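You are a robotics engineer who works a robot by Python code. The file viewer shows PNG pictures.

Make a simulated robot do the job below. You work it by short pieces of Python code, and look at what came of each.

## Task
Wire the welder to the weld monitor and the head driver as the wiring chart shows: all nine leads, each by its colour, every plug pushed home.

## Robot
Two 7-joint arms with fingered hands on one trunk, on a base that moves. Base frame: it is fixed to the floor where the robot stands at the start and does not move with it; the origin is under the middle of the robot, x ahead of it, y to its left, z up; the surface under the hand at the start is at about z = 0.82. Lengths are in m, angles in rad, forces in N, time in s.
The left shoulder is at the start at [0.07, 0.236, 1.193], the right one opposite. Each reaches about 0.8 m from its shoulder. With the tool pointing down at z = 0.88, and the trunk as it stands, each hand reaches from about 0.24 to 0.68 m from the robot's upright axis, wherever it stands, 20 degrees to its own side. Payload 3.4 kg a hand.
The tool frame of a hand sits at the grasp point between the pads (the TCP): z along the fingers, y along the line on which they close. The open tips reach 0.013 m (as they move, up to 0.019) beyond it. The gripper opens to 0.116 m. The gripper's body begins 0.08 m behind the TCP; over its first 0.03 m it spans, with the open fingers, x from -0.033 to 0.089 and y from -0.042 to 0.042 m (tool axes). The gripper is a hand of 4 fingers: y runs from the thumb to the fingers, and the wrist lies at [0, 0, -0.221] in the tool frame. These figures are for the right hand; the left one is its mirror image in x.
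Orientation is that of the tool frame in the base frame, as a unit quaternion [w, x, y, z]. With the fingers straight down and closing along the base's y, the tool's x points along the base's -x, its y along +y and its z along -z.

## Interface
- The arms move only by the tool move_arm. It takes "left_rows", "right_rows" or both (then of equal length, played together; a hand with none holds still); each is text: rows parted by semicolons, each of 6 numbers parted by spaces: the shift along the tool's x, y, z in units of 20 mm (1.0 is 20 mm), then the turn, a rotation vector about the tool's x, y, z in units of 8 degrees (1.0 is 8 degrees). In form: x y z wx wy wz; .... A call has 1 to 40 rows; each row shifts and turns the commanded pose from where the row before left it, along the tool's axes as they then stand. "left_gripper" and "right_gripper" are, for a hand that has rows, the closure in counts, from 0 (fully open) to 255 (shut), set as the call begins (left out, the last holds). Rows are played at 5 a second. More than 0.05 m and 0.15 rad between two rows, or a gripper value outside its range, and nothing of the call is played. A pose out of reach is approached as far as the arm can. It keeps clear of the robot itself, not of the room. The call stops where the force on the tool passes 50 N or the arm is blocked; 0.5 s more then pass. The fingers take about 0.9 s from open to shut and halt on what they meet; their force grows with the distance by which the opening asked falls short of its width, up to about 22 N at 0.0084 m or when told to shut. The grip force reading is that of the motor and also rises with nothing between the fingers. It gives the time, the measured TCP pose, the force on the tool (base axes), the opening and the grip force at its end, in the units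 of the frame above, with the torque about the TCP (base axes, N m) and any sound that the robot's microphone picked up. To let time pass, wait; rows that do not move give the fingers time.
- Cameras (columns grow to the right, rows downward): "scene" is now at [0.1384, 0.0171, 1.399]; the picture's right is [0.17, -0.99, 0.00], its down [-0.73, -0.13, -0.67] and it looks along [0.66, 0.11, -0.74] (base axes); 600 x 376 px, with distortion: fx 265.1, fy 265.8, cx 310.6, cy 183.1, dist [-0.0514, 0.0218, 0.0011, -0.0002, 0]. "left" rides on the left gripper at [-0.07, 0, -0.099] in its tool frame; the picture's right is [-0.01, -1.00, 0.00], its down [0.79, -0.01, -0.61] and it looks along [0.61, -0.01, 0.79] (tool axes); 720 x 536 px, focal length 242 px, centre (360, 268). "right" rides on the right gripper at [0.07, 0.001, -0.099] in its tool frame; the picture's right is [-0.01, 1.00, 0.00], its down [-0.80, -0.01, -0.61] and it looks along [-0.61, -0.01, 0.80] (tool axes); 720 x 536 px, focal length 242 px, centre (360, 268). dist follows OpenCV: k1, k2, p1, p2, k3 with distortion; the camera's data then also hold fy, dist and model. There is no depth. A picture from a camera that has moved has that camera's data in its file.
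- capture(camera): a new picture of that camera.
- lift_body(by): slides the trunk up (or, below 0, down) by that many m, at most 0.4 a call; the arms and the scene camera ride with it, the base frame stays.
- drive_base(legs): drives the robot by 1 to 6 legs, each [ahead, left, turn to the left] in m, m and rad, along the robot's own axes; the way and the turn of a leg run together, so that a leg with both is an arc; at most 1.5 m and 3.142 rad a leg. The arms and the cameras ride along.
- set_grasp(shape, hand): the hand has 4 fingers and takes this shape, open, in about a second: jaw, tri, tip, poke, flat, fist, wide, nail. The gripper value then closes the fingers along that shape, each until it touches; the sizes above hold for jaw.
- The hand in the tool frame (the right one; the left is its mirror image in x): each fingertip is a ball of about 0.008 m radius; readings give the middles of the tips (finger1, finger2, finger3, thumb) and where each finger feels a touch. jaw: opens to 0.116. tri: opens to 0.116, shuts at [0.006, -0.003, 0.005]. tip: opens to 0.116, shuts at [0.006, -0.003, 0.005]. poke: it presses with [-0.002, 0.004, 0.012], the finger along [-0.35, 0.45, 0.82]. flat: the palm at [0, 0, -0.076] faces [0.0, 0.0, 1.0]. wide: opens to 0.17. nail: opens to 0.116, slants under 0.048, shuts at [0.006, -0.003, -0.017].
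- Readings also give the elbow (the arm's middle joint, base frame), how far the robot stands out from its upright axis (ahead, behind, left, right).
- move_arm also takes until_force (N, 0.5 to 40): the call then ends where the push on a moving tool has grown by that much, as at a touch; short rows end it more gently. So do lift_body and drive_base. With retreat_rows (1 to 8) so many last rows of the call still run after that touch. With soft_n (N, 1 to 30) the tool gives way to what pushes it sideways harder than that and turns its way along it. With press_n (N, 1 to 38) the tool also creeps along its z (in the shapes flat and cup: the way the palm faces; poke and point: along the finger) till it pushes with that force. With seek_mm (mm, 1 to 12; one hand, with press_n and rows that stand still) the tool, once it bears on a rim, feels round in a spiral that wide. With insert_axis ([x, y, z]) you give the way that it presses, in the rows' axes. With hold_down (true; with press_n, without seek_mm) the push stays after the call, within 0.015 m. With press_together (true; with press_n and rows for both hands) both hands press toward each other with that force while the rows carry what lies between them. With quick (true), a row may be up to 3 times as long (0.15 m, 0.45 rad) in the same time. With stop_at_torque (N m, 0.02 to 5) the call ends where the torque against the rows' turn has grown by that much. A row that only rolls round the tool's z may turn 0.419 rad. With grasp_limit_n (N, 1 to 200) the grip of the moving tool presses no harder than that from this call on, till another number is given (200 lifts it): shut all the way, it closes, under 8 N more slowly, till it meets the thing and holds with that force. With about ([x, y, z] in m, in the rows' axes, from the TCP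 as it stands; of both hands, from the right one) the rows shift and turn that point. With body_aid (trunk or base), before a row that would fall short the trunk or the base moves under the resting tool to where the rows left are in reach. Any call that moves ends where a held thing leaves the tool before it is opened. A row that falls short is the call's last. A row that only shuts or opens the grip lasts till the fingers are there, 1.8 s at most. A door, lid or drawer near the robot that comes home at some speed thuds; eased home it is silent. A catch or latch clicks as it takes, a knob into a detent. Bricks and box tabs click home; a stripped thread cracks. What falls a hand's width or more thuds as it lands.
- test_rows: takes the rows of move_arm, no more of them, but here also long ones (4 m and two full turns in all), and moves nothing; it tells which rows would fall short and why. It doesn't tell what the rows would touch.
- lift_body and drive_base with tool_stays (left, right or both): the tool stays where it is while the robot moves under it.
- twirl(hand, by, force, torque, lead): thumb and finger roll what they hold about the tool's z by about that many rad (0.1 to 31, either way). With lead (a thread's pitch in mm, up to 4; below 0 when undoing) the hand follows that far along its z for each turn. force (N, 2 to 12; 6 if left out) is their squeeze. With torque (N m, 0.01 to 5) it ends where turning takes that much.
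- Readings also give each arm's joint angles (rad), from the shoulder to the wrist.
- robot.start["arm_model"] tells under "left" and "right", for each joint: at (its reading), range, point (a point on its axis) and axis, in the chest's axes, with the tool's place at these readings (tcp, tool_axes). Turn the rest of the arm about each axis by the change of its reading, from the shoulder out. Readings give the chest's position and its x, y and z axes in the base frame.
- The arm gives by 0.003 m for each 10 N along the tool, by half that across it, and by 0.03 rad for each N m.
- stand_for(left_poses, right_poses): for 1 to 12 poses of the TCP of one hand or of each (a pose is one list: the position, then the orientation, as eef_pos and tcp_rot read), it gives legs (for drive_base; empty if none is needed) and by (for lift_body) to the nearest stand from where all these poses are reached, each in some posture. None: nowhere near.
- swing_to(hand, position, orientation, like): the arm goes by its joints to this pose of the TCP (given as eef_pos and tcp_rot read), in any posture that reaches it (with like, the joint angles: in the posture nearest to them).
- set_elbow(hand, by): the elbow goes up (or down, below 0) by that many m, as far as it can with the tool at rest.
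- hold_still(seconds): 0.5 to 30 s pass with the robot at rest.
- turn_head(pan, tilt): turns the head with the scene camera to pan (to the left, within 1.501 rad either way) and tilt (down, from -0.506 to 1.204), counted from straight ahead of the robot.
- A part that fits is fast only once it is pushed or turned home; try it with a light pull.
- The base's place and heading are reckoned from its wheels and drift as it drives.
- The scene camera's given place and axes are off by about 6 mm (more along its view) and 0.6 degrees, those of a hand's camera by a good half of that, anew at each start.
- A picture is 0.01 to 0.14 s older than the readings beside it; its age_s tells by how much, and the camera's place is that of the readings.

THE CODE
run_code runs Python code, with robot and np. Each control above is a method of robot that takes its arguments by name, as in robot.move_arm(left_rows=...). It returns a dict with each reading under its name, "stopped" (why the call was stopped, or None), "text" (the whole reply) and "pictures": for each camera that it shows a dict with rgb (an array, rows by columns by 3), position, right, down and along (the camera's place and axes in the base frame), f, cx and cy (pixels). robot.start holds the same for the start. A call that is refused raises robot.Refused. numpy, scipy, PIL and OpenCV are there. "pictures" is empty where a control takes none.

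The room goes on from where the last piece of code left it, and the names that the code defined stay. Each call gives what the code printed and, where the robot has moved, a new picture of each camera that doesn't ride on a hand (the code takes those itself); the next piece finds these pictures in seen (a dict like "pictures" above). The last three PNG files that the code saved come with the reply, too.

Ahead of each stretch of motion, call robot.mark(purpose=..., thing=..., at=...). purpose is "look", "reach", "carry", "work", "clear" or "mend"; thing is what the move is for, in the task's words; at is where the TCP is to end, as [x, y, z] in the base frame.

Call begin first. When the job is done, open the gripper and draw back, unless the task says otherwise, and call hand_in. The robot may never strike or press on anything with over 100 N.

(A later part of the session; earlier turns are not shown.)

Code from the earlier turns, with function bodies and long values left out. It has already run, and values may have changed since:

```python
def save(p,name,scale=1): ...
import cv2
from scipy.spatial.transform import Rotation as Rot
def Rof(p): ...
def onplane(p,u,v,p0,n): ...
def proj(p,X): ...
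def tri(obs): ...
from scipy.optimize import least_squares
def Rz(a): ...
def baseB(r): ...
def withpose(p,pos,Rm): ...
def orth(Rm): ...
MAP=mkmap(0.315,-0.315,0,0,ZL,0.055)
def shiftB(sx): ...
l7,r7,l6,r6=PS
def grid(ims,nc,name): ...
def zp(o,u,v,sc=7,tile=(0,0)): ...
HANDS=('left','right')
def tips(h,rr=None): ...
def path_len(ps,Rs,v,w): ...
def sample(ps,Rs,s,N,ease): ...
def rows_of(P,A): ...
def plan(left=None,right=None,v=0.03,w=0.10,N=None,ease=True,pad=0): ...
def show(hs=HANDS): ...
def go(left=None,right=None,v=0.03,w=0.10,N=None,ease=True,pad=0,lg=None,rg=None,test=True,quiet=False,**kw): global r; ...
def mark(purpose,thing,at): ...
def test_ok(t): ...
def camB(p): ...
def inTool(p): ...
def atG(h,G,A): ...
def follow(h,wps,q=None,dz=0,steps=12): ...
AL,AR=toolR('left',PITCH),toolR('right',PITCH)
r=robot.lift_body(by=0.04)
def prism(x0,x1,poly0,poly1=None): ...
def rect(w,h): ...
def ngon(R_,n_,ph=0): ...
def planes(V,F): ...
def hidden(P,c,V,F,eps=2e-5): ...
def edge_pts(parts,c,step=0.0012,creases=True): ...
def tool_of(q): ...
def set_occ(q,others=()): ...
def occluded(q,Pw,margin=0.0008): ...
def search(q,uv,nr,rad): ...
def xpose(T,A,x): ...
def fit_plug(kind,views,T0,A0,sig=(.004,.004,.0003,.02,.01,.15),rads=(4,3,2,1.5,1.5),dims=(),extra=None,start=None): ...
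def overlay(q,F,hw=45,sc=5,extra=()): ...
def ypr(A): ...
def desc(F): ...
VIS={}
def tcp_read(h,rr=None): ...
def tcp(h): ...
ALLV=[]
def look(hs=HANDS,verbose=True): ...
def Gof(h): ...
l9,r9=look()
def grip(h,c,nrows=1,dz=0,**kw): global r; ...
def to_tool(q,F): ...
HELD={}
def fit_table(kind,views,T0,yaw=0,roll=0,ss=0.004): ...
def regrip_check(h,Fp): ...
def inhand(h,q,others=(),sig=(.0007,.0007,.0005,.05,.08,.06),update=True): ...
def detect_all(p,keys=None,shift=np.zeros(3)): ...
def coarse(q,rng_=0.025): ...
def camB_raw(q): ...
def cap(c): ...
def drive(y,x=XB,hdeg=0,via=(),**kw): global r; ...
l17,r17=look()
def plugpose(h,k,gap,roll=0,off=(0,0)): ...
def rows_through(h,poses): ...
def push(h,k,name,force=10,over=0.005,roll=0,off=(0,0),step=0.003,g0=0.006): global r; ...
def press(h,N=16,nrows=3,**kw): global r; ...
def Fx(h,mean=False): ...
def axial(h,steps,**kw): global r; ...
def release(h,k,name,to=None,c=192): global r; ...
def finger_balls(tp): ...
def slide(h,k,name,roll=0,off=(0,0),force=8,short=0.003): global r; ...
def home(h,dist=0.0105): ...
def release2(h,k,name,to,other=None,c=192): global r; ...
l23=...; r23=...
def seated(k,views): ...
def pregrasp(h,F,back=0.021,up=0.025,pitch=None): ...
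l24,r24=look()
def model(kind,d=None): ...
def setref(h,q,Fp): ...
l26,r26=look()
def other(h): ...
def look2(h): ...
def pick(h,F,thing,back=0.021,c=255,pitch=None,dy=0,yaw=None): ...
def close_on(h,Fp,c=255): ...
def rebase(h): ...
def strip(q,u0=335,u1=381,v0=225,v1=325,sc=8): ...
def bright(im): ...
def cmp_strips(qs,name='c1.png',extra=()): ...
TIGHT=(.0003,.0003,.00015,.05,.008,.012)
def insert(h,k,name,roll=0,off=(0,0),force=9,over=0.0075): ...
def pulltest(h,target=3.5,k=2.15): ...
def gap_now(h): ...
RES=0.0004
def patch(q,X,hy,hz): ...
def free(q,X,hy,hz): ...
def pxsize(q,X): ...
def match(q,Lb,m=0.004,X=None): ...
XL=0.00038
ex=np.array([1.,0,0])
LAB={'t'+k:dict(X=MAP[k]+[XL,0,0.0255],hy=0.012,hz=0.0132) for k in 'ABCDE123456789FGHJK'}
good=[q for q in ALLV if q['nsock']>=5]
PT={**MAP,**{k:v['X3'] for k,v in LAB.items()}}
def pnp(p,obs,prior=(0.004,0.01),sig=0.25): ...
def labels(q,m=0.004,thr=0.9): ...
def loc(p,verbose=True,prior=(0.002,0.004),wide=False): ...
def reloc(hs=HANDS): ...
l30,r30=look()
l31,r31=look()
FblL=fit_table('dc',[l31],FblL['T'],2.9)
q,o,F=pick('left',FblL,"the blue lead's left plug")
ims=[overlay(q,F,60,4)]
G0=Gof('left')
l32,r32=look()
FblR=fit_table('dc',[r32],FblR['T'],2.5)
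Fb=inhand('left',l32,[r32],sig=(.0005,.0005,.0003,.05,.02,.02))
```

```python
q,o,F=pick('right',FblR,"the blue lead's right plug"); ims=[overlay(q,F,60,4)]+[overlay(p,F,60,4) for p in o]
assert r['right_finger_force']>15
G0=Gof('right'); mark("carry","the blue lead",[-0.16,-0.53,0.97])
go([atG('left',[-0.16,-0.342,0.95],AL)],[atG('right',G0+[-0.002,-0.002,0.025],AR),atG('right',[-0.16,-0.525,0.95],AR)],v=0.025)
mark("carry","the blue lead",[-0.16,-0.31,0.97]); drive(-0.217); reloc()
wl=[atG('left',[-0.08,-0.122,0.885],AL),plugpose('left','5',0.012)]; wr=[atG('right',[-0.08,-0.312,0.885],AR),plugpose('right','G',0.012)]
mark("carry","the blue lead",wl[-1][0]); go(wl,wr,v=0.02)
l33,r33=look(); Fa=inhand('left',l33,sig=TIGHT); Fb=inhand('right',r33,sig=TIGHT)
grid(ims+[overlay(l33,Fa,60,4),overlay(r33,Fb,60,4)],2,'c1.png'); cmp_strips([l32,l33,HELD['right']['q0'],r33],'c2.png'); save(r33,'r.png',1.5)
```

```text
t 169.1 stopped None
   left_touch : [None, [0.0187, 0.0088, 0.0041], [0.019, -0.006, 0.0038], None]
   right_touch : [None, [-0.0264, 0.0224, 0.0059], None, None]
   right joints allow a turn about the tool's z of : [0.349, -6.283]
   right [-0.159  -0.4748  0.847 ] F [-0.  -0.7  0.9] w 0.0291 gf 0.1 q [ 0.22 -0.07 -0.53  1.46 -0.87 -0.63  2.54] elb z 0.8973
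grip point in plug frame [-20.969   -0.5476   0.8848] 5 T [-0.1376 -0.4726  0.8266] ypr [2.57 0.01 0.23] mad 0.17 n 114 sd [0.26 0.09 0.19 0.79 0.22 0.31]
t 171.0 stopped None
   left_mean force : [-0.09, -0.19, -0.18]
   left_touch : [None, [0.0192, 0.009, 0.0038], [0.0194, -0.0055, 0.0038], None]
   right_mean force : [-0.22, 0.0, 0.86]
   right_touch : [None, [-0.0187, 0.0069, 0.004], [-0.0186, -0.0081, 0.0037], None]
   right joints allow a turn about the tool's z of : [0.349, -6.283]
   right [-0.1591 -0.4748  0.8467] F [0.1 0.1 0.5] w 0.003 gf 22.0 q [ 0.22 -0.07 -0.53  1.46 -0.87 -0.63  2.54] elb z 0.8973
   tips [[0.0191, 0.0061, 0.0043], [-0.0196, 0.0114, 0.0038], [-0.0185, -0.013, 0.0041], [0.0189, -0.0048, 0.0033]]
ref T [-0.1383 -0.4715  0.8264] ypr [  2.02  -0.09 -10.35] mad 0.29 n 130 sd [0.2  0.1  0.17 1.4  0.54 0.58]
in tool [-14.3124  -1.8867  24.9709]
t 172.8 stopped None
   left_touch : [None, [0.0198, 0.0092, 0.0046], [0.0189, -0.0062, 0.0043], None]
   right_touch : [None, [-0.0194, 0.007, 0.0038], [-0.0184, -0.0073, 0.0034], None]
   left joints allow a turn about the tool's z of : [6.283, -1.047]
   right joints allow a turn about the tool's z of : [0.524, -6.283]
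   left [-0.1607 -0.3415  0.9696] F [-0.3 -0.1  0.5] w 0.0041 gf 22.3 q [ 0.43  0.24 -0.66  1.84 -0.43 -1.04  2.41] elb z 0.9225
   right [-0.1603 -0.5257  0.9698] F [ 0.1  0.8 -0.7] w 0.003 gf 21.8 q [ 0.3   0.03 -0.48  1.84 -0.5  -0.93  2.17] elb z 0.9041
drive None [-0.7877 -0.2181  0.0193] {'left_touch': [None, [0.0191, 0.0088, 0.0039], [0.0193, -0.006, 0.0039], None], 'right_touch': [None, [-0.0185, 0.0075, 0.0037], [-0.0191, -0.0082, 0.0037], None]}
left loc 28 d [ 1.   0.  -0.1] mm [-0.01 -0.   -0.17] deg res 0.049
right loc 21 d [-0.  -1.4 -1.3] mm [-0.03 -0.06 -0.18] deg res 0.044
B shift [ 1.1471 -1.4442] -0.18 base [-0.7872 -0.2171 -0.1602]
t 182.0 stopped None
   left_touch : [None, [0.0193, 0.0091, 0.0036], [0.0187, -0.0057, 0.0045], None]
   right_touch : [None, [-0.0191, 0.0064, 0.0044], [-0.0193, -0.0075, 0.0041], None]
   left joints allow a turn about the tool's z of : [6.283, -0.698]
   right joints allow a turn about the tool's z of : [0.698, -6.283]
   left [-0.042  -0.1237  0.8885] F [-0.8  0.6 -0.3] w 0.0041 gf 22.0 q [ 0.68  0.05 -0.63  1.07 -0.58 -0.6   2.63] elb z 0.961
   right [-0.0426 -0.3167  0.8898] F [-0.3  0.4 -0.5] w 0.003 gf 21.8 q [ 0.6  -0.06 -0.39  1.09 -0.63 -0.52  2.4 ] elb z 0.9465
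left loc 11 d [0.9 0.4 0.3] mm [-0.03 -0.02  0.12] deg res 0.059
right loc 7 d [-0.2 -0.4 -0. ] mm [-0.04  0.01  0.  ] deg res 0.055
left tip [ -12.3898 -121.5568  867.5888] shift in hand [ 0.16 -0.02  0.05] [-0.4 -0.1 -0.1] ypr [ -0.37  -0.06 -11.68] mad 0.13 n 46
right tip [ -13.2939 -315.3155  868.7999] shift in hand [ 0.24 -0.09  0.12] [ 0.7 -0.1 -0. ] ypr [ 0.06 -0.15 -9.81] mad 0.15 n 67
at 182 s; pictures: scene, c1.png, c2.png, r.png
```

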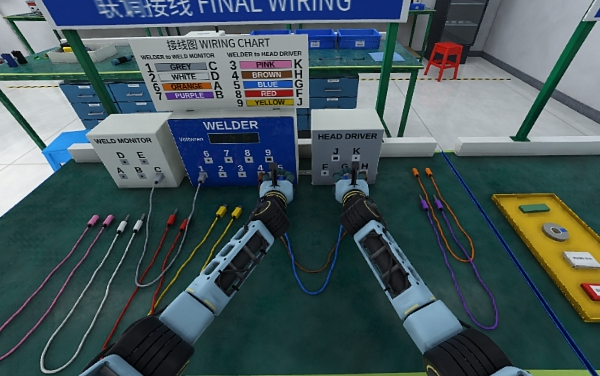

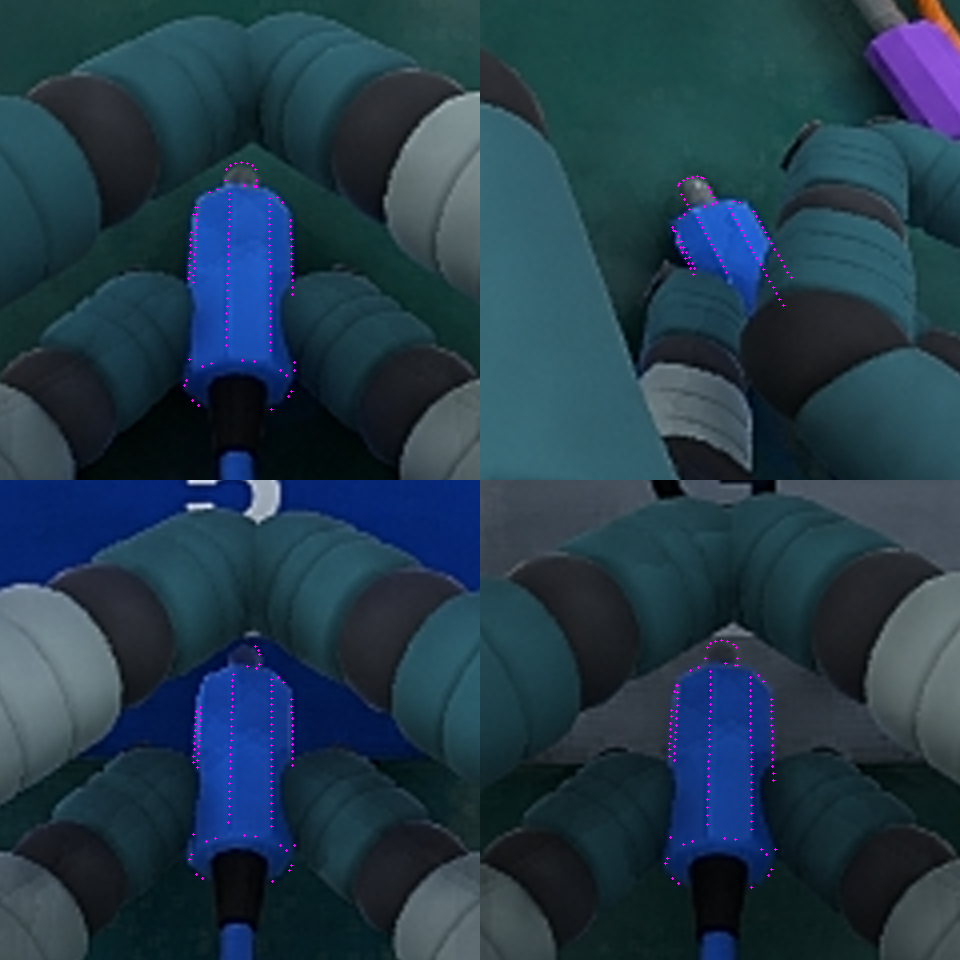

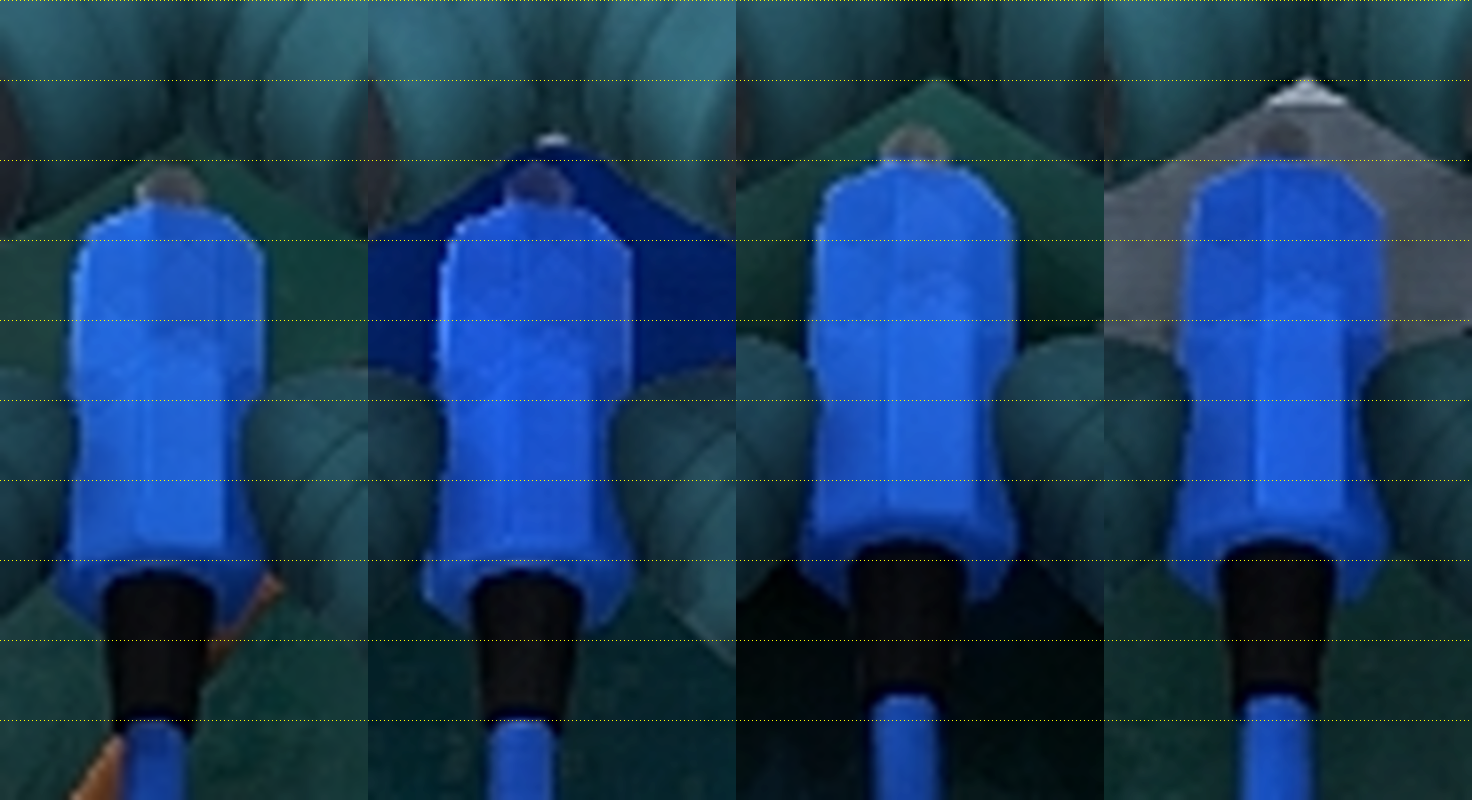

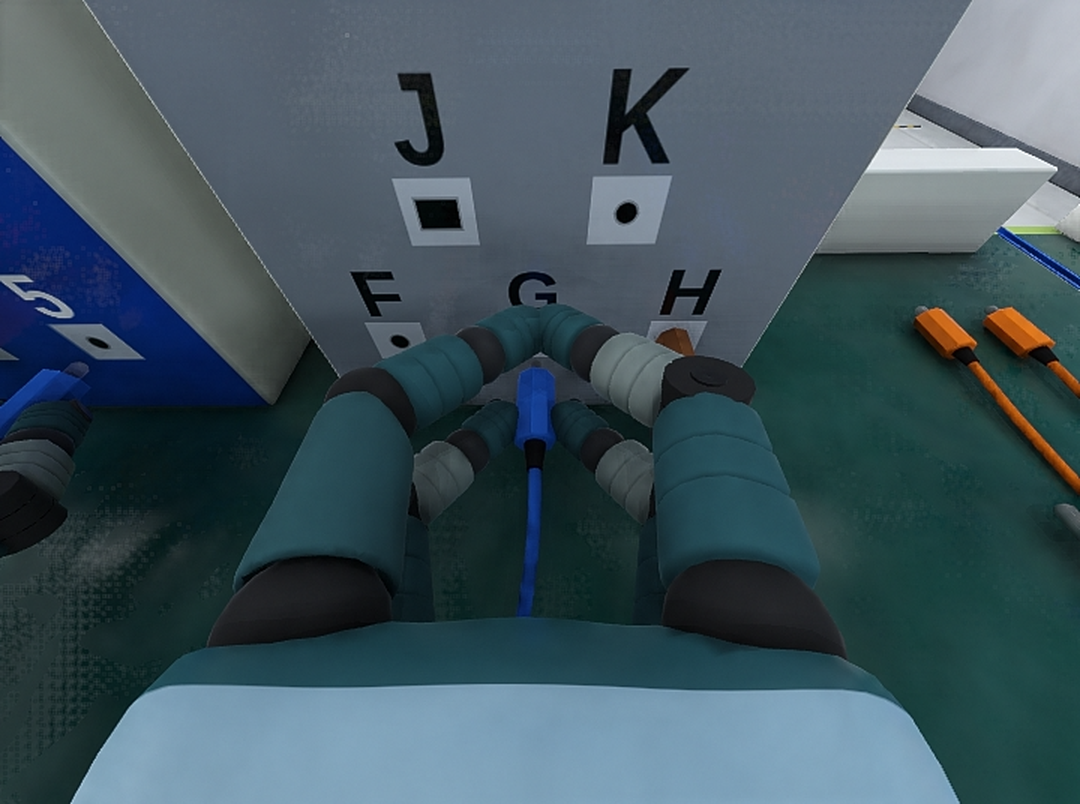

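```python
def plug_in(h,k,name,to,oth=None,roll=0,off=(0,0)):
    ok=insert(h,k,name,roll,off); fx=pulltest(h) if ok else 0
    q,F=gap_now(h); IM.append(overlay(q,F,60,4))
    if not(ok and fx>1.5 and F['T'][0]>-0.0013):
        save(q,'r.png',2); grid(IM,2,'c1.png'); raise RuntimeError('not confirmed: %s %s'%(ok,fx))
    release2(h,k,name,to,oth)
IM=[]
plug_in('left','5',"the blue plug in socket 5",[atG('left',[-0.07,-0.122,0.90],AL),atG('left',[-0.13,-0.13,0.94],AL)])
l34,r34=look(); Fb=inhand('right',r34,[l34],sig=TIGHT); IM.append(overlay(l34,seated('5',[l34,r34]),60,4))
plug_in('right','G',"the blue plug in socket G",[atG('right',[-0.07,-0.315,0.90],AR),atG('right',[-0.19,-0.335,0.95],AR)],[atG('left',[-0.19,-0.17,0.95],AL)])
l35,r35=look(); IM.append(overlay(r35,seated('G',[l35,r35]),60,4)); grid(IM,2,'c1.png'); save(l35,'l.png',1.5)
```

```text
t 183.6 stopped None
   left_touch : [None, [0.0191, 0.0088, 0.004], [0.0189, -0.0061, 0.0041], None]
   right_touch : [None, [-0.0185, 0.007, 0.0047], [-0.0188, -0.0082, 0.0036], None]
   left joints allow a turn about the tool's z of : [6.283, -0.698]
   left [-0.024  -0.1232  0.8897] F [-6.5 -0.   0.4] w 0.004 gf 22.2 q [ 0.75  0.01 -0.62  0.93 -0.61 -0.56  2.66] elb z 0.9759
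   short of the aim by 0.4 mm
   depth 5.6 mm
t 184.9 stopped None
   left_touch : [None, [0.0193, 0.0088, 0.0036], [0.0185, -0.0057, 0.0043], None]
   right_touch : [None, [-0.0193, 0.0072, 0.004], [-0.0194, -0.0082, 0.0044], None]
   left joints allow a turn about the tool's z of : [6.283, -0.698]
   heard : snap
   left [-0.0188 -0.1228  0.888 ] F [-18.8   1.2   0.1] w 0.0044 gf 22.1 q [ 0.79 -0.02 -0.61  0.85 -0.64 -0.52  2.68] elb z 0.982
t 185.9 stopped stopped in row 3 (left hand): the held thing left the tool; the commanded pose is now the measured one
   left_touch : [None, [0.0183, 0.009, 0.0043], [0.0191, -0.0064, 0.0043], None]
   right_touch : [None, [-0.0193, 0.0066, 0.0044], [-0.0195, -0.0074, 0.0041], None]
   left joints allow a turn about the tool's z of : [6.283, -0.698]
   stopped in row 3 (left hand) : the held thing left the tool; the commanded pose is now the measured one
   left [-0.0193 -0.1228  0.8878] F [-5.8  1.1  2.6] w 0.0044 gf 22.5 q [ 0.78 -0.01 -0.61  0.88 -0.62 -0.54  2.66] elb z 0.981
t 186.4 stopped None
   left_touch : [None, [0.019, 0.0085, 0.0042], [0.0194, -0.0061, 0.0041], None]
   right_touch : [None, [-0.0195, 0.0073, 0.0037], [-0.0191, -0.008, 0.0039], None]
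   left joints allow a turn about the tool's z of : [6.283, -0.698]
   left [-0.0183 -0.1221  0.8881] F [-3.2  0.3  3.1] w 0.0044 gf 21.9 q [ 0.78 -0.   -0.61  0.88 -0.62 -0.54  2.66] elb z 0.9831
   pull -3.2 N
left tip [   9.9643 -119.8448  867.5681] shift in hand [ 0.4   0.18 -0.05] [ 2.7  0.4 -0.1] ypr [ 0.07  0.94 -8.48] mad 0.13 n 40
   body gap -1.0 mm 10
Traceback (most recent call last):
  File "code58", line 9, in <module>
    plug_in('left','5',"the blue plug in socket 5",[atG('left',[-0.07,-0.122,0.90],AL),atG('left',[-0.13,-0.13,0.94],AL)])
    ~~~~~~~^^^^^^^^^^^^^^^^^^^^^^^^^^^^^^^^^^^^^^^^^^^^^^^^^^^^^^^^^^^^^^^^^^^^^^^^^^^^^^^^^^^^^^^^^^^^^^^^^^^^^^^^^^^^^^^
  File "code58", line 6, in plug_in
    save(q,'r.png',2); grid(IM,2,'c1.png'); raise RuntimeError('not confirmed: %s %s'%(ok,fx))
                                            ^^^^^^^^^^^^^^^^^^^^^^^^^^^^^^^^^^^^^^^^^^^^^^^^^^
RuntimeError: not confirmed: True -3.1611061742059667
at 186 s; pictures: scene, r.png, c1.png
```

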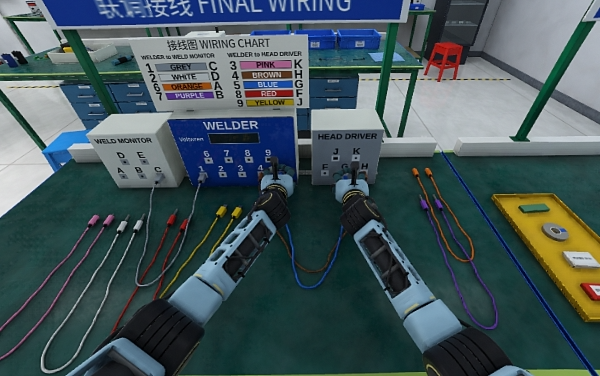

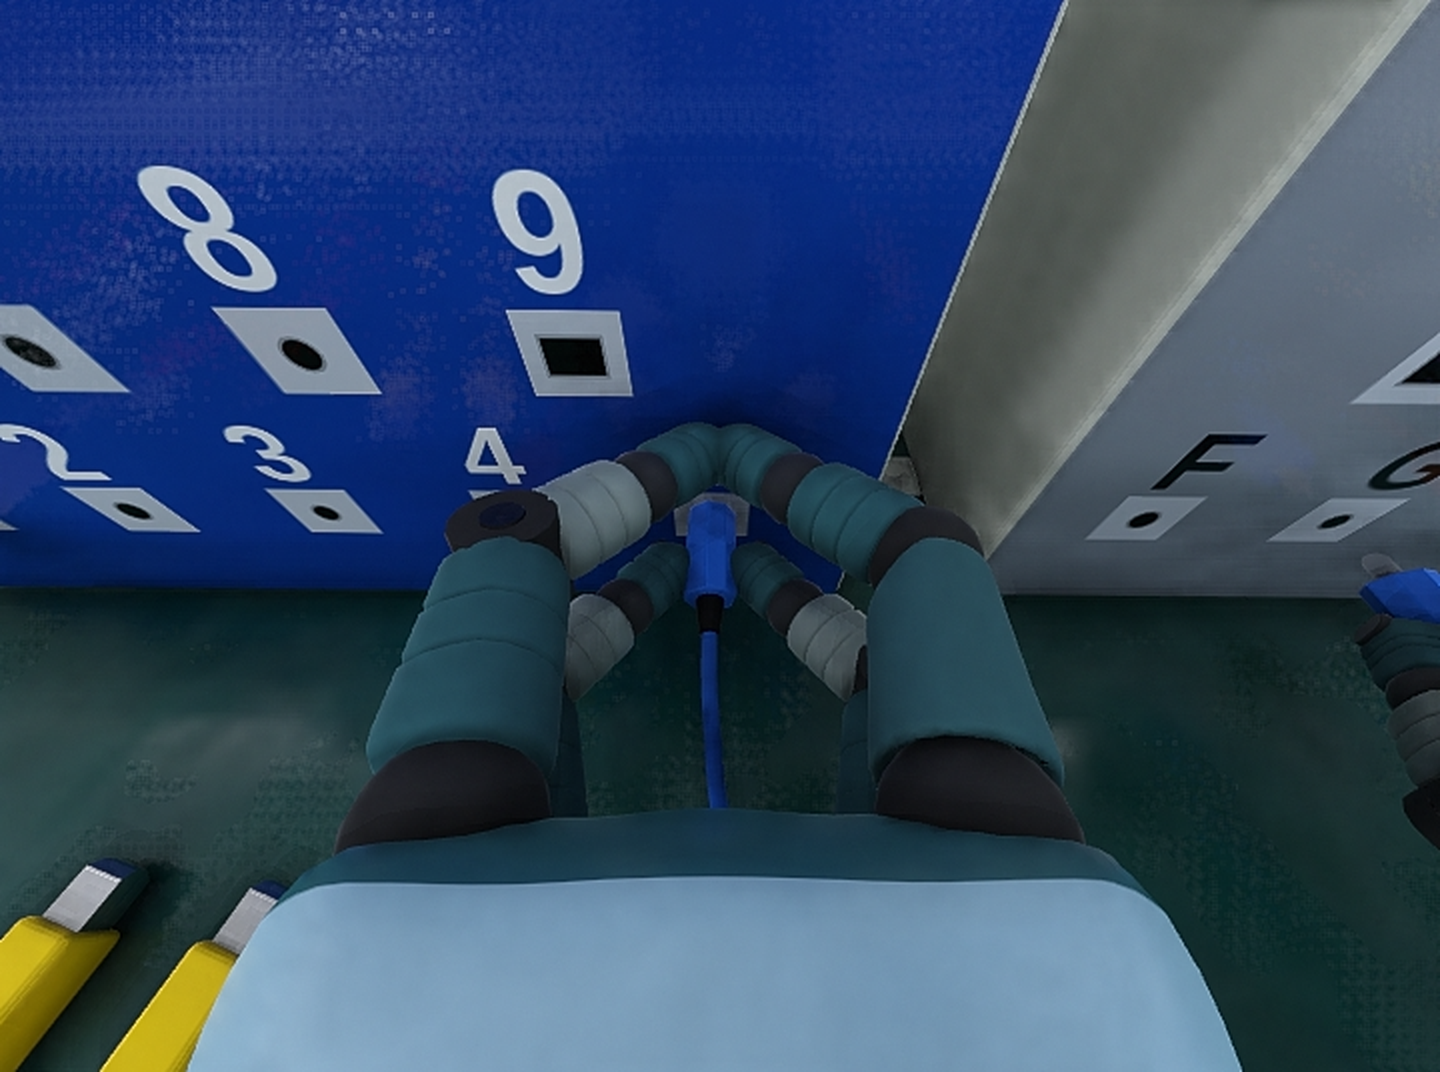

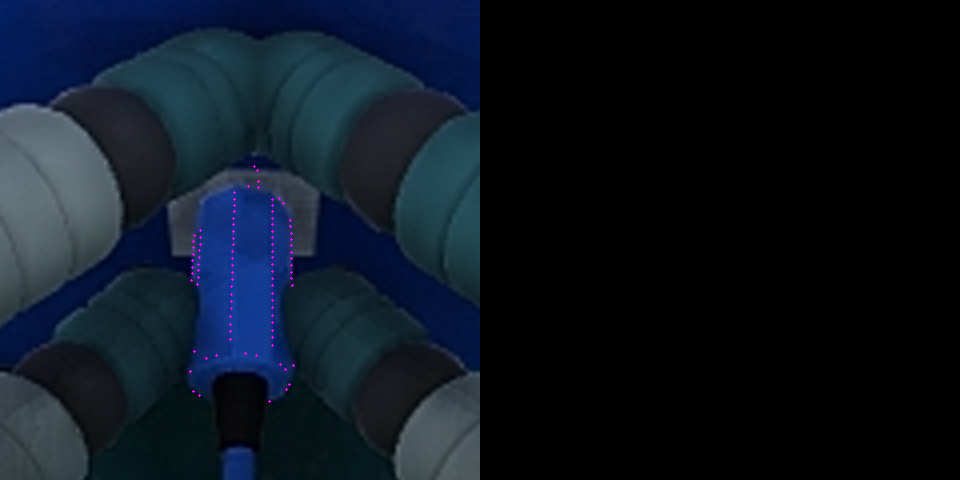

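```python
def pulltest(h,target=3.3,k=2.15):
    for i in range(3):
        d=(target-Fx(h))/k/1000
        n_=max(1,int(np.ceil(d/0.003))); axial(h,[-d/n_]*n_+[0]); fx=Fx(h)
        if fx>1.6 or not r['stopped']: break
    print('   pull %.1f N'%fx); return fx
fx=pulltest('left'); q,F=gap_now('left'); assert fx>1.5 and F['T'][0]>-0.0013
IM=[]
release2('left','5',"the blue plug in socket 5",[atG('left',[-0.07,-0.122,0.90],AL),atG('left',[-0.13,-0.13,0.94],AL)])
l34,r34=look(); Fb=inhand('right',r34,[l34],sig=TIGHT); IM.append(overlay(l34,seated('5',[l34,r34]),60,4))
plug_in('right','G',"the blue plug in socket G",[atG('right',[-0.07,-0.315,0.90],AR),atG('right',[-0.19,-0.335,0.95],AR)],[atG('left',[-0.19,-0.17,0.95],AL)])
l35,r35=look(); IM.append(overlay(r35,seated('G',[l35,r35]),60,4)); grid(IM,2,'c1.png'); save(l35,'l.png',1.5)
```

```text
t 187.2 stopped None
   left_touch : [None, [0.0189, 0.0091, 0.0033], [0.0185, -0.0066, 0.0036], None]
   right_touch : [None, [-0.0189, 0.0068, 0.0037], [-0.0193, -0.0084, 0.0041], None]
   left joints allow a turn about the tool's z of : [6.283, -0.698]
   left [-0.0202 -0.1224  0.8884] F [4.5 0.5 0.8] w 0.0043 gf 22.2 q [ 0.76  0.   -0.61  0.91 -0.62 -0.55  2.66] elb z 0.9759
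   pull 4.5 N
left tip [  10.0622 -119.927   868.0363] shift in hand [1.08 0.08 0.08] [ 2.   0.  -0.3] ypr [-0.07  0.41 -9.26] mad 0.10 n 43
   body gap -1.1 mm 10
t 190.8 stopped None
   right_touch : [None, [-0.0188, 0.0081, 0.0039], [-0.0185, -0.0082, 0.0045], None]
   left joints allow a turn about the tool's z of : [6.283, -0.873]
   left [-0.1327 -0.1314  0.9603] F [ 1.   0.1 -0.6] w 0.0287 gf 0.1 q [ 0.47  0.18 -0.64  1.71 -0.44 -0.96  2.4 ] elb z 0.9253
   right [-0.042  -0.3187  0.8882] F [0.  0.3 0.3] w 0.003 gf 21.8 q [ 0.6  -0.07 -0.39  1.08 -0.63 -0.51  2.4 ] elb z 0.9518
left loc 25 d [-0.2  0.7 -0.2] mm [0.   0.   0.09] deg res 0.054
right loc 6 d [-1.3  1.2 -1.5] mm [-0.05  0.06  0.06] deg res 0.057
right tip [ -12.9271 -315.5179  868.4366] shift in hand [ 0.16 -0.13  0.2 ] [ 0.5 -0.3 -0.1] ypr [  0.03  -0.27 -10.  ] mad 0.27 n 91
seated 5 gap -0.4 mm T [ 0.0004 -0.12    0.8685] ypr [-0.08  0.36 -9.91] mad 0.15 n 185 sd [0.18 0.16 0.13 0.76 0.37 0.51]
t 192.4 stopped None
   right_touch : [None, [-0.0192, 0.0074, 0.004], [-0.0197, -0.0076, 0.0037], None]
   right joints allow a turn about the tool's z of : [0.873, -6.283]
   right [-0.0257 -0.3161  0.8882] F [-5.8 -1.4 -0.1] w 0.0032 gf 22.5 q [ 0.68 -0.1  -0.36  0.94 -0.68 -0.46  2.44] elb z 0.9617
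   short of the aim by 2.7 mm
   depth 3.3 mm
t 193.6 stopped None
   right_touch : [None, [-0.0192, 0.0058, 0.0042], [-0.0186, -0.0075, 0.0047], None]
   right joints allow a turn about the tool's z of : [0.698, -6.283]
   heard : snap
   right [-0.0181 -0.3172  0.8879] F [-16.8  -1.5  -1. ] w 0.0032 gf 21.9 q [ 0.73 -0.12 -0.35  0.86 -0.7  -0.44  2.46] elb z 0.9732
t 194.8 stopped None
   right_touch : [None, [-0.0189, 0.0056, 0.0041], [-0.0192, -0.0081, 0.0041], None]
   right joints allow a turn about the tool's z of : [0.873, -6.283]
   right [-0.0194 -0.3156  0.8893] F [ 3.1 -0.7  0.8] w 0.0032 gf 21.8 q [ 0.7  -0.11 -0.35  0.91 -0.69 -0.45  2.44] elb z 0.9682
   pull 3.1 N
right tip [   9.6497 -314.5563  867.982 ] shift in hand [ 0.52 -0.1  -0.15] [-0.3  0.3 -0. ] ypr [  0.13   0.57 -10.89] mad 0.16 n 59
   body gap -0.7 mm 4
t 198.4 stopped None
   left joints allow a turn about the tool's z of : [6.283, -0.873]
   right joints allow a turn about the tool's z of : [0.698, -6.283]
   left [-0.189  -0.1707  0.9709] F [ 0.1 -0.8 -1. ] w 0.0287 gf 0.1 q [ 0.38  0.13 -0.72  1.88 -0.56 -1.11  2.41] elb z 0.9119
   right [-0.1906 -0.3355  0.97  ] F [-0.3  0.4 -0.1] w 0.0289 gf 0.1 q [ 0.18  0.1  -0.45  2.01 -0.45 -0.96  2.13] elb z 0.8895
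left loc 27 d [-0.3 -0.   0.7] mm [-0.06  0.    0.08] deg res 0.047
right loc 22 d [-1.  -1.2 -0.7] mm [-0.1  -0.05  0.02] deg res 0.034
seated G gap 0.2 mm T [-0.0002 -0.3148  0.8685] ypr [-0.68 -0.12 -8.83] mad 0.15 n 189 sd [0.45 0.16 0.23 1.58 0.73 0.49]
at 198 s; pictures: scene, c1.png, l.png
```

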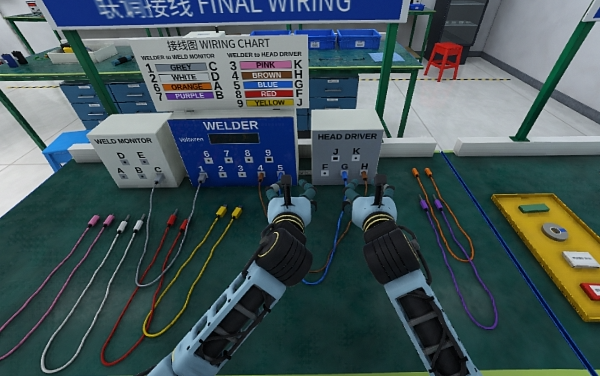

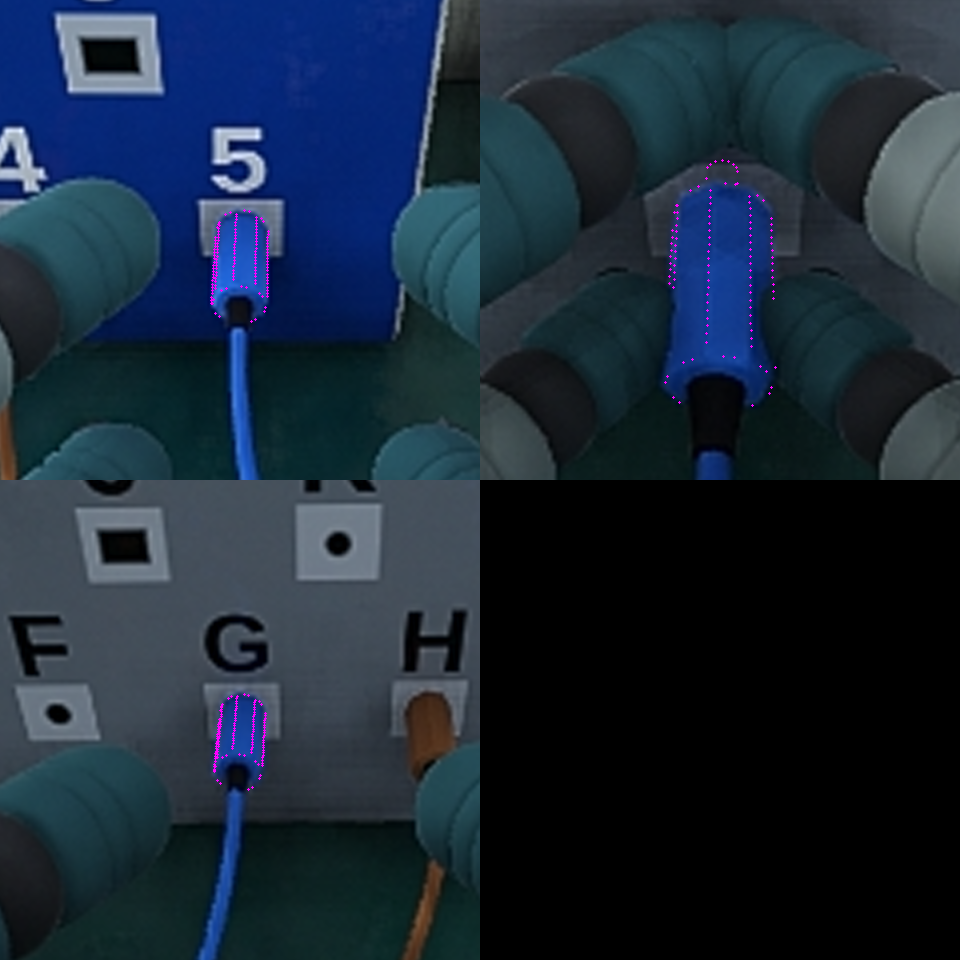

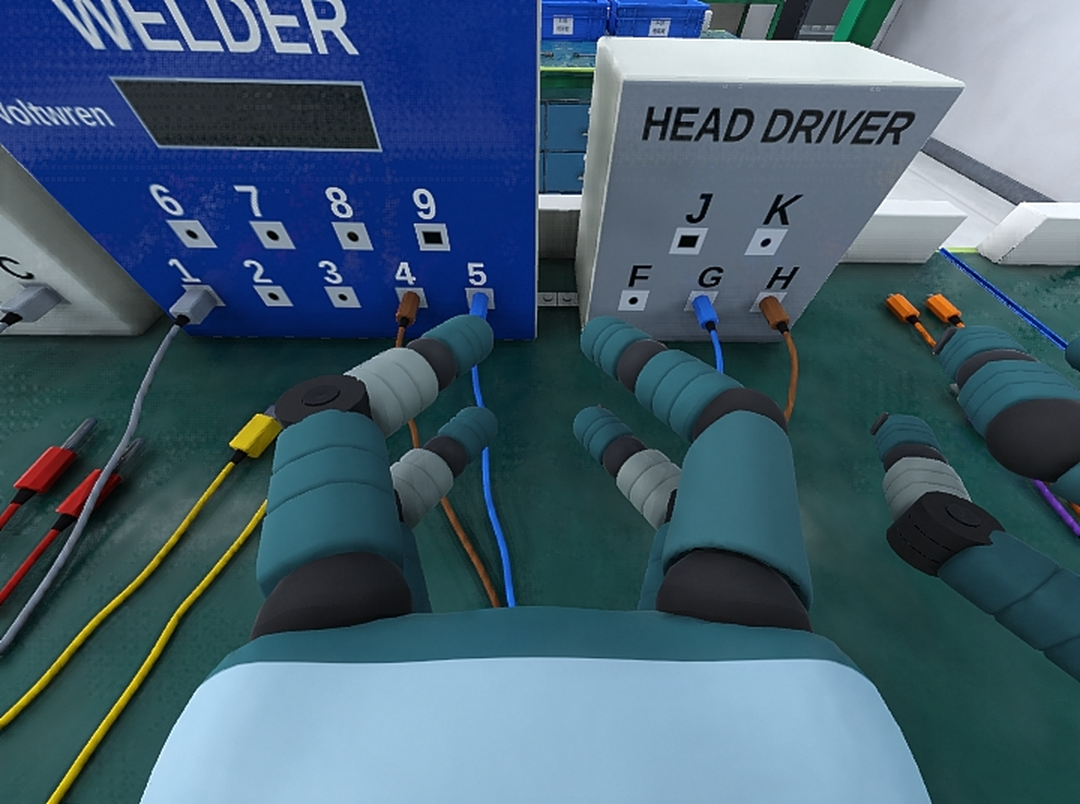

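```python
XR,e=tri([(l7,163/2,484/2),(l6,323/1.5,248/1.5)]); XLp,e=tri([(l7,93/2,485/2),(l6,279/1.5,248/1.5)]); print(XR,XLp)
FpL=fit_table('dc',[l6,l7,l17],XLp+[0.015,0,0],0); FpR=fit_table('dc',[l6,l7,r23],XR+[0.015,0,0],0); print(desc(FpL),desc(FpR),sep='\n')
mark("reach","the pink lead's left plug",pregrasp('left',FpL)[0])
drive(0.385); reloc()
go([pregrasp('left',FpL)],[atG('right',[-0.18,0.255,0.895],AR)],v=0.022)
l36,r36=look(); FpL=fit_table('dc',[l36],FpL['T'],ypr(FpL['A'])[0]); print(desc(FpL))
save(r36,'r.png',2); grid([overlay(l36,FpL,60,5)],1,'c1.png')
```

```text
[-0.143   0.3612  0.8264] [-0.1453  0.4013  0.8292]
T [-0.1291  0.405   0.8266] ypr [ 0.37 -0.02 -1.44] mad 0.18 n 372 sd [0.07 0.16 0.14 0.58 0.21 0.39]
T [-0.1293  0.3615  0.8266] ypr [ 0.7  -0.03 -1.19] mad 0.19 n 364 sd [0.2  0.21 0.16 0.71 0.22 0.49]
drive None [-0.7925  0.3816  0.3554] {}
left loc 17 d [0.5 4.  1.1] mm [ 0.07  0.08 -0.51] deg res 0.033
right loc 27 d [-1.   3.5 -0.8] mm [-0.06  0.05 -0.49] deg res 0.028
B shift [-3.3854  1.4294] -0.5 base [-0.7926  0.39   -0.1453]
t 204.4 stopped None
   left joints allow a turn about the tool's z of : [6.283, -0.349]
   right joints allow a turn about the tool's z of : [0.698, -6.283]
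   left [-0.1548  0.4036  0.8715] F [ 0.5 -0.5  0.9] w 0.0287 gf 0.1 q [ 0.4   0.01 -0.77  1.43 -0.8  -0.87  2.7 ] elb z 0.917
   right [-0.1798  0.2533  0.9154] F [ 0.1 -0.7 -0.3] w 0.0289 gf 0.1 q [ 0.13  0.12 -0.4   1.87 -0.48 -0.77  2.2 ] elb z 0.8897
left loc 7 d [-0.2 -0.5 -0.2] mm [-0.1   0.14  0.02] deg res 0.03
right loc 20 d [ 0.7 -0.2 -0.5] mm [-0.06 -0.02  0.1 ] deg res 0.032
T [-0.1296  0.4052  0.8267] ypr [ 0.01  0.03 -1.96] mad 0.20 n 132 sd [0.25 0.11 0.2  0.78 0.22 0.37]
at 204 s; pictures: scene, r.png, c1.png
```

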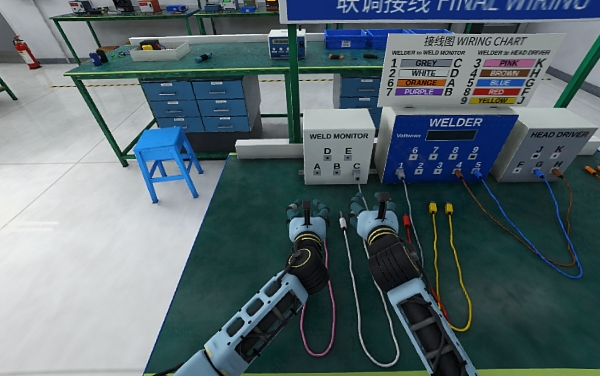

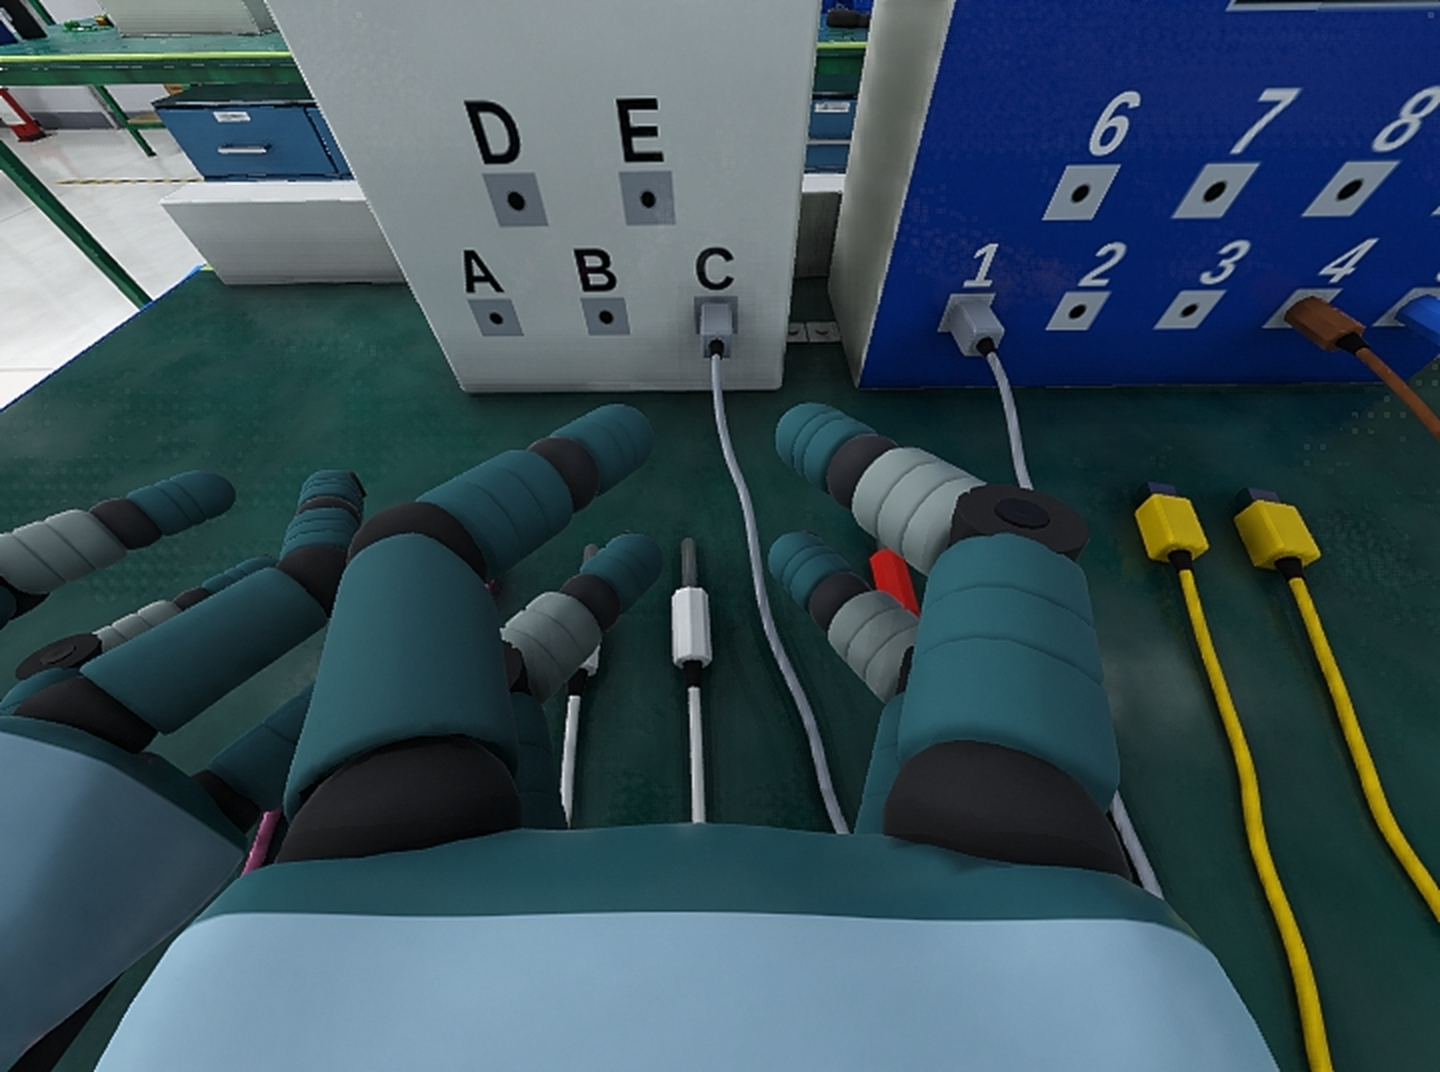

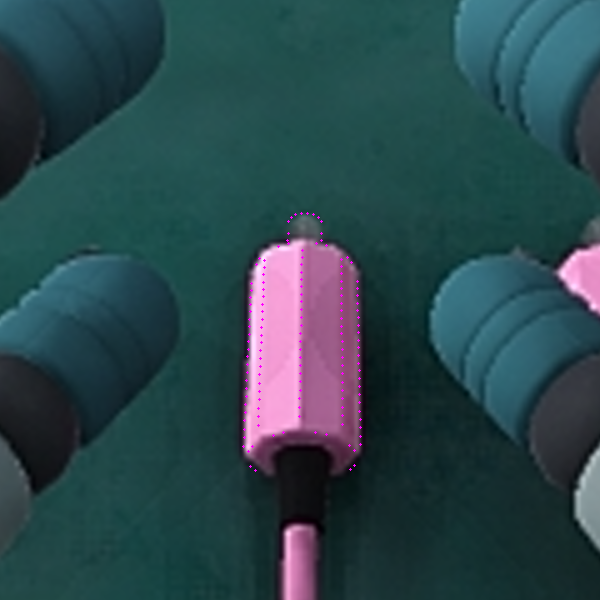

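```python
def second(FR,thing,left_to,via,c=201):
    G0=Gof('left'); A0=tcp('left')[1]; mark("reach",thing,pregrasp('right',FR)[0])
    go([atG('left',G0+[-0.002,0.004,0.025],A0),atG('left',left_to,AL)],[atG('right',v_,AR) for v_ in via]+[pregrasp('right',FR)],v=0.02,rg=c)
    a,b_=look(); FR=fit_table(FR['kind'],[b_],FR['T'],ypr(FR['A'])[0]); print(desc(FR))
    Fb=inhand('left',a,[b_],sig=(.0005,.0005,.0003,.05,.02,.02)); rebase('left'); HELD['left']['q0']=a
    IM.extend([overlay(b_,FR,60,4),overlay(b_,Fb,80,3)]); return FR,a,b_
IM=[]
q,o,F=pick('left',FpL,"the pink lead's left plug"); IM.append(overlay(q,F,60,4)); assert r['left_finger_force']>15
FpR,l37,r37=second(FpR,"the pink lead's right plug",[-0.155,0.508,0.885],[[-0.17,0.268,0.89],[-0.16,0.34,0.867]])
q,o,F=pick('right',FpR,"the pink lead's right plug"); IM.append(overlay(q,F,60,4)); assert r['right_finger_force']>15
grid(IM,2,'c1.png'); save(q,'r.png',1.5)
```

```text
t 206.1 stopped None
   left_touch : [None, [0.0255, 0.0223, 0.0061], [0.0261, -0.0223, 0.0059], None]
   left joints allow a turn about the tool's z of : [6.283, -0.349]
   left [-0.1499  0.4054  0.8467] F [-1.4 -0.3  0.3] w 0.0287 gf 0.1 q [ 0.4  -0.   -0.76  1.33 -0.87 -0.8   2.8 ] elb z 0.9143
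grip point in plug frame [-20.727   -0.1086   0.2306] 5 T [-0.1295  0.4052  0.8267] ypr [ 0.02  0.03 -2.67] mad 0.15 n 133 sd [0.26 0.1  0.19 0.69 0.22 0.32]
t 208.1 stopped None
   left_mean force : [-0.1, -0.13, 0.28]
   left_touch : [None, [0.0192, 0.0087, 0.005], [0.019, -0.0061, 0.005], None]
   right_mean force : [-0.43, -0.16, 0.07]
   left joints allow a turn about the tool's z of : [6.283, -0.349]
   left [-0.15    0.4059  0.8468] F [ 0.1  0.7 -0.2] w 0.0031 gf 21.9 q [ 0.4  -0.   -0.76  1.34 -0.87 -0.8   2.79] elb z 0.9137
   tips [[-0.019, 0.0048, 0.0041], [0.0192, 0.0138, 0.0043], [0.0189, -0.011, 0.0049], [-0.0189, -0.0037, 0.0027]]
ref T [-0.1295  0.4076  0.8265] ypr [-0.47  0.04 -8.61] mad 0.22 n 98 sd [0.34 0.11 0.28 1.11 0.61 0.48]
in tool [14.1006  1.9274 25.3026]
t 211.1 stopped None
   left_touch : [None, [0.0194, 0.0088, 0.0039], [0.0189, -0.0063, 0.0048], None]
   left joints allow a turn about the tool's z of : [6.283, -1.047]
   right joints allow a turn about the tool's z of : [0.0, -6.283]
   left [-0.1547  0.5089  0.9047] F [-0.1 -0.3 -1.4] w 0.0031 gf 21.8 q [ 0.33  0.28 -0.63  1.74 -0.5  -0.84  2.5 ] elb z 0.914
   right [-0.156   0.363   0.8712] F [ 0.4 -0.4 -0.2] w 0.0234 gf 0.2 q [ 0.25 -0.13 -0.52  1.47 -0.86 -0.68  2.47] elb z 0.901
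left loc 9 d [ 0.2 -0.6 -0.1] mm [ 0.05 -0.01  0.03] deg res 0.035
right loc 8 d [ 0.8 -1.3 -1.2] mm [0.05 0.14 0.19] deg res 0.041
T [-0.1295  0.3608  0.8267] ypr [ 0.37  0.02 -0.11] mad 0.14 n 112 sd [0.26 0.1  0.2  0.76 0.22 0.33]
left tip [-125.8553  510.0815  884.3765] shift in hand [-0.04  0.06  0.13] [-0.1 -0.5  0.5] ypr [-0.46 -0.25 -8.34] mad 0.18 n 141
t 213.0 stopped None
   left_touch : [None, [0.0189, 0.0093, 0.0037], [0.0193, -0.0061, 0.0052], None]
   right_touch : [None, [-0.0268, 0.0195, 0.0073], [-0.0266, -0.0197, 0.0063], None]
   right joints allow a turn about the tool's z of : [0.0, -6.283]
   right [-0.1502  0.3609  0.8469] F [1.2 0.4 1.1] w 0.0234 gf 0.1 q [ 0.27 -0.12 -0.54  1.37 -0.96 -0.64  2.61] elb z 0.9028
grip point in plug frame [-20.9968  -0.5463   0.2556] 5 T [-0.1295  0.3608  0.8266] ypr [-0.22 -0.   -0.27] mad 0.15 n 125 sd [0.27 0.09 0.19 0.67 0.22 0.29]
t 214.7 stopped None
   left_mean force : [-0.15, -0.15, -0.51]
   left_touch : [None, [0.0185, 0.0082, 0.0044], [0.0181, -0.0057, 0.0046], None]
   right_mean force : [-0.43, 0.21, 1.57]
   right_touch : [None, [-0.019, 0.0077, 0.005], [-0.0191, -0.008, 0.0037], None]
   right joints allow a turn about the tool's z of : [0.0, -6.283]
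   right [-0.1501  0.3612  0.8467] F [ 0.5 -0.5  1.1] w 0.0011 gf 21.8 q [ 0.27 -0.12 -0.54  1.37 -0.96 -0.64  2.61] elb z 0.9028
   tips [[0.0196, 0.0067, 0.0038], [-0.019, 0.0109, 0.0057], [-0.019, -0.0127, 0.0041], [0.0184, -0.003, 0.0028]]
ref T [-0.1299  0.3627  0.8264] ypr [ 0.45 -0.02 -8.43] mad 0.20 n 140 sd [0.2  0.1  0.16 1.01 0.54 0.44]
in tool [-14.1166  -1.8917  24.9488]
at 215 s; pictures: scene, c1.png, r.png
```

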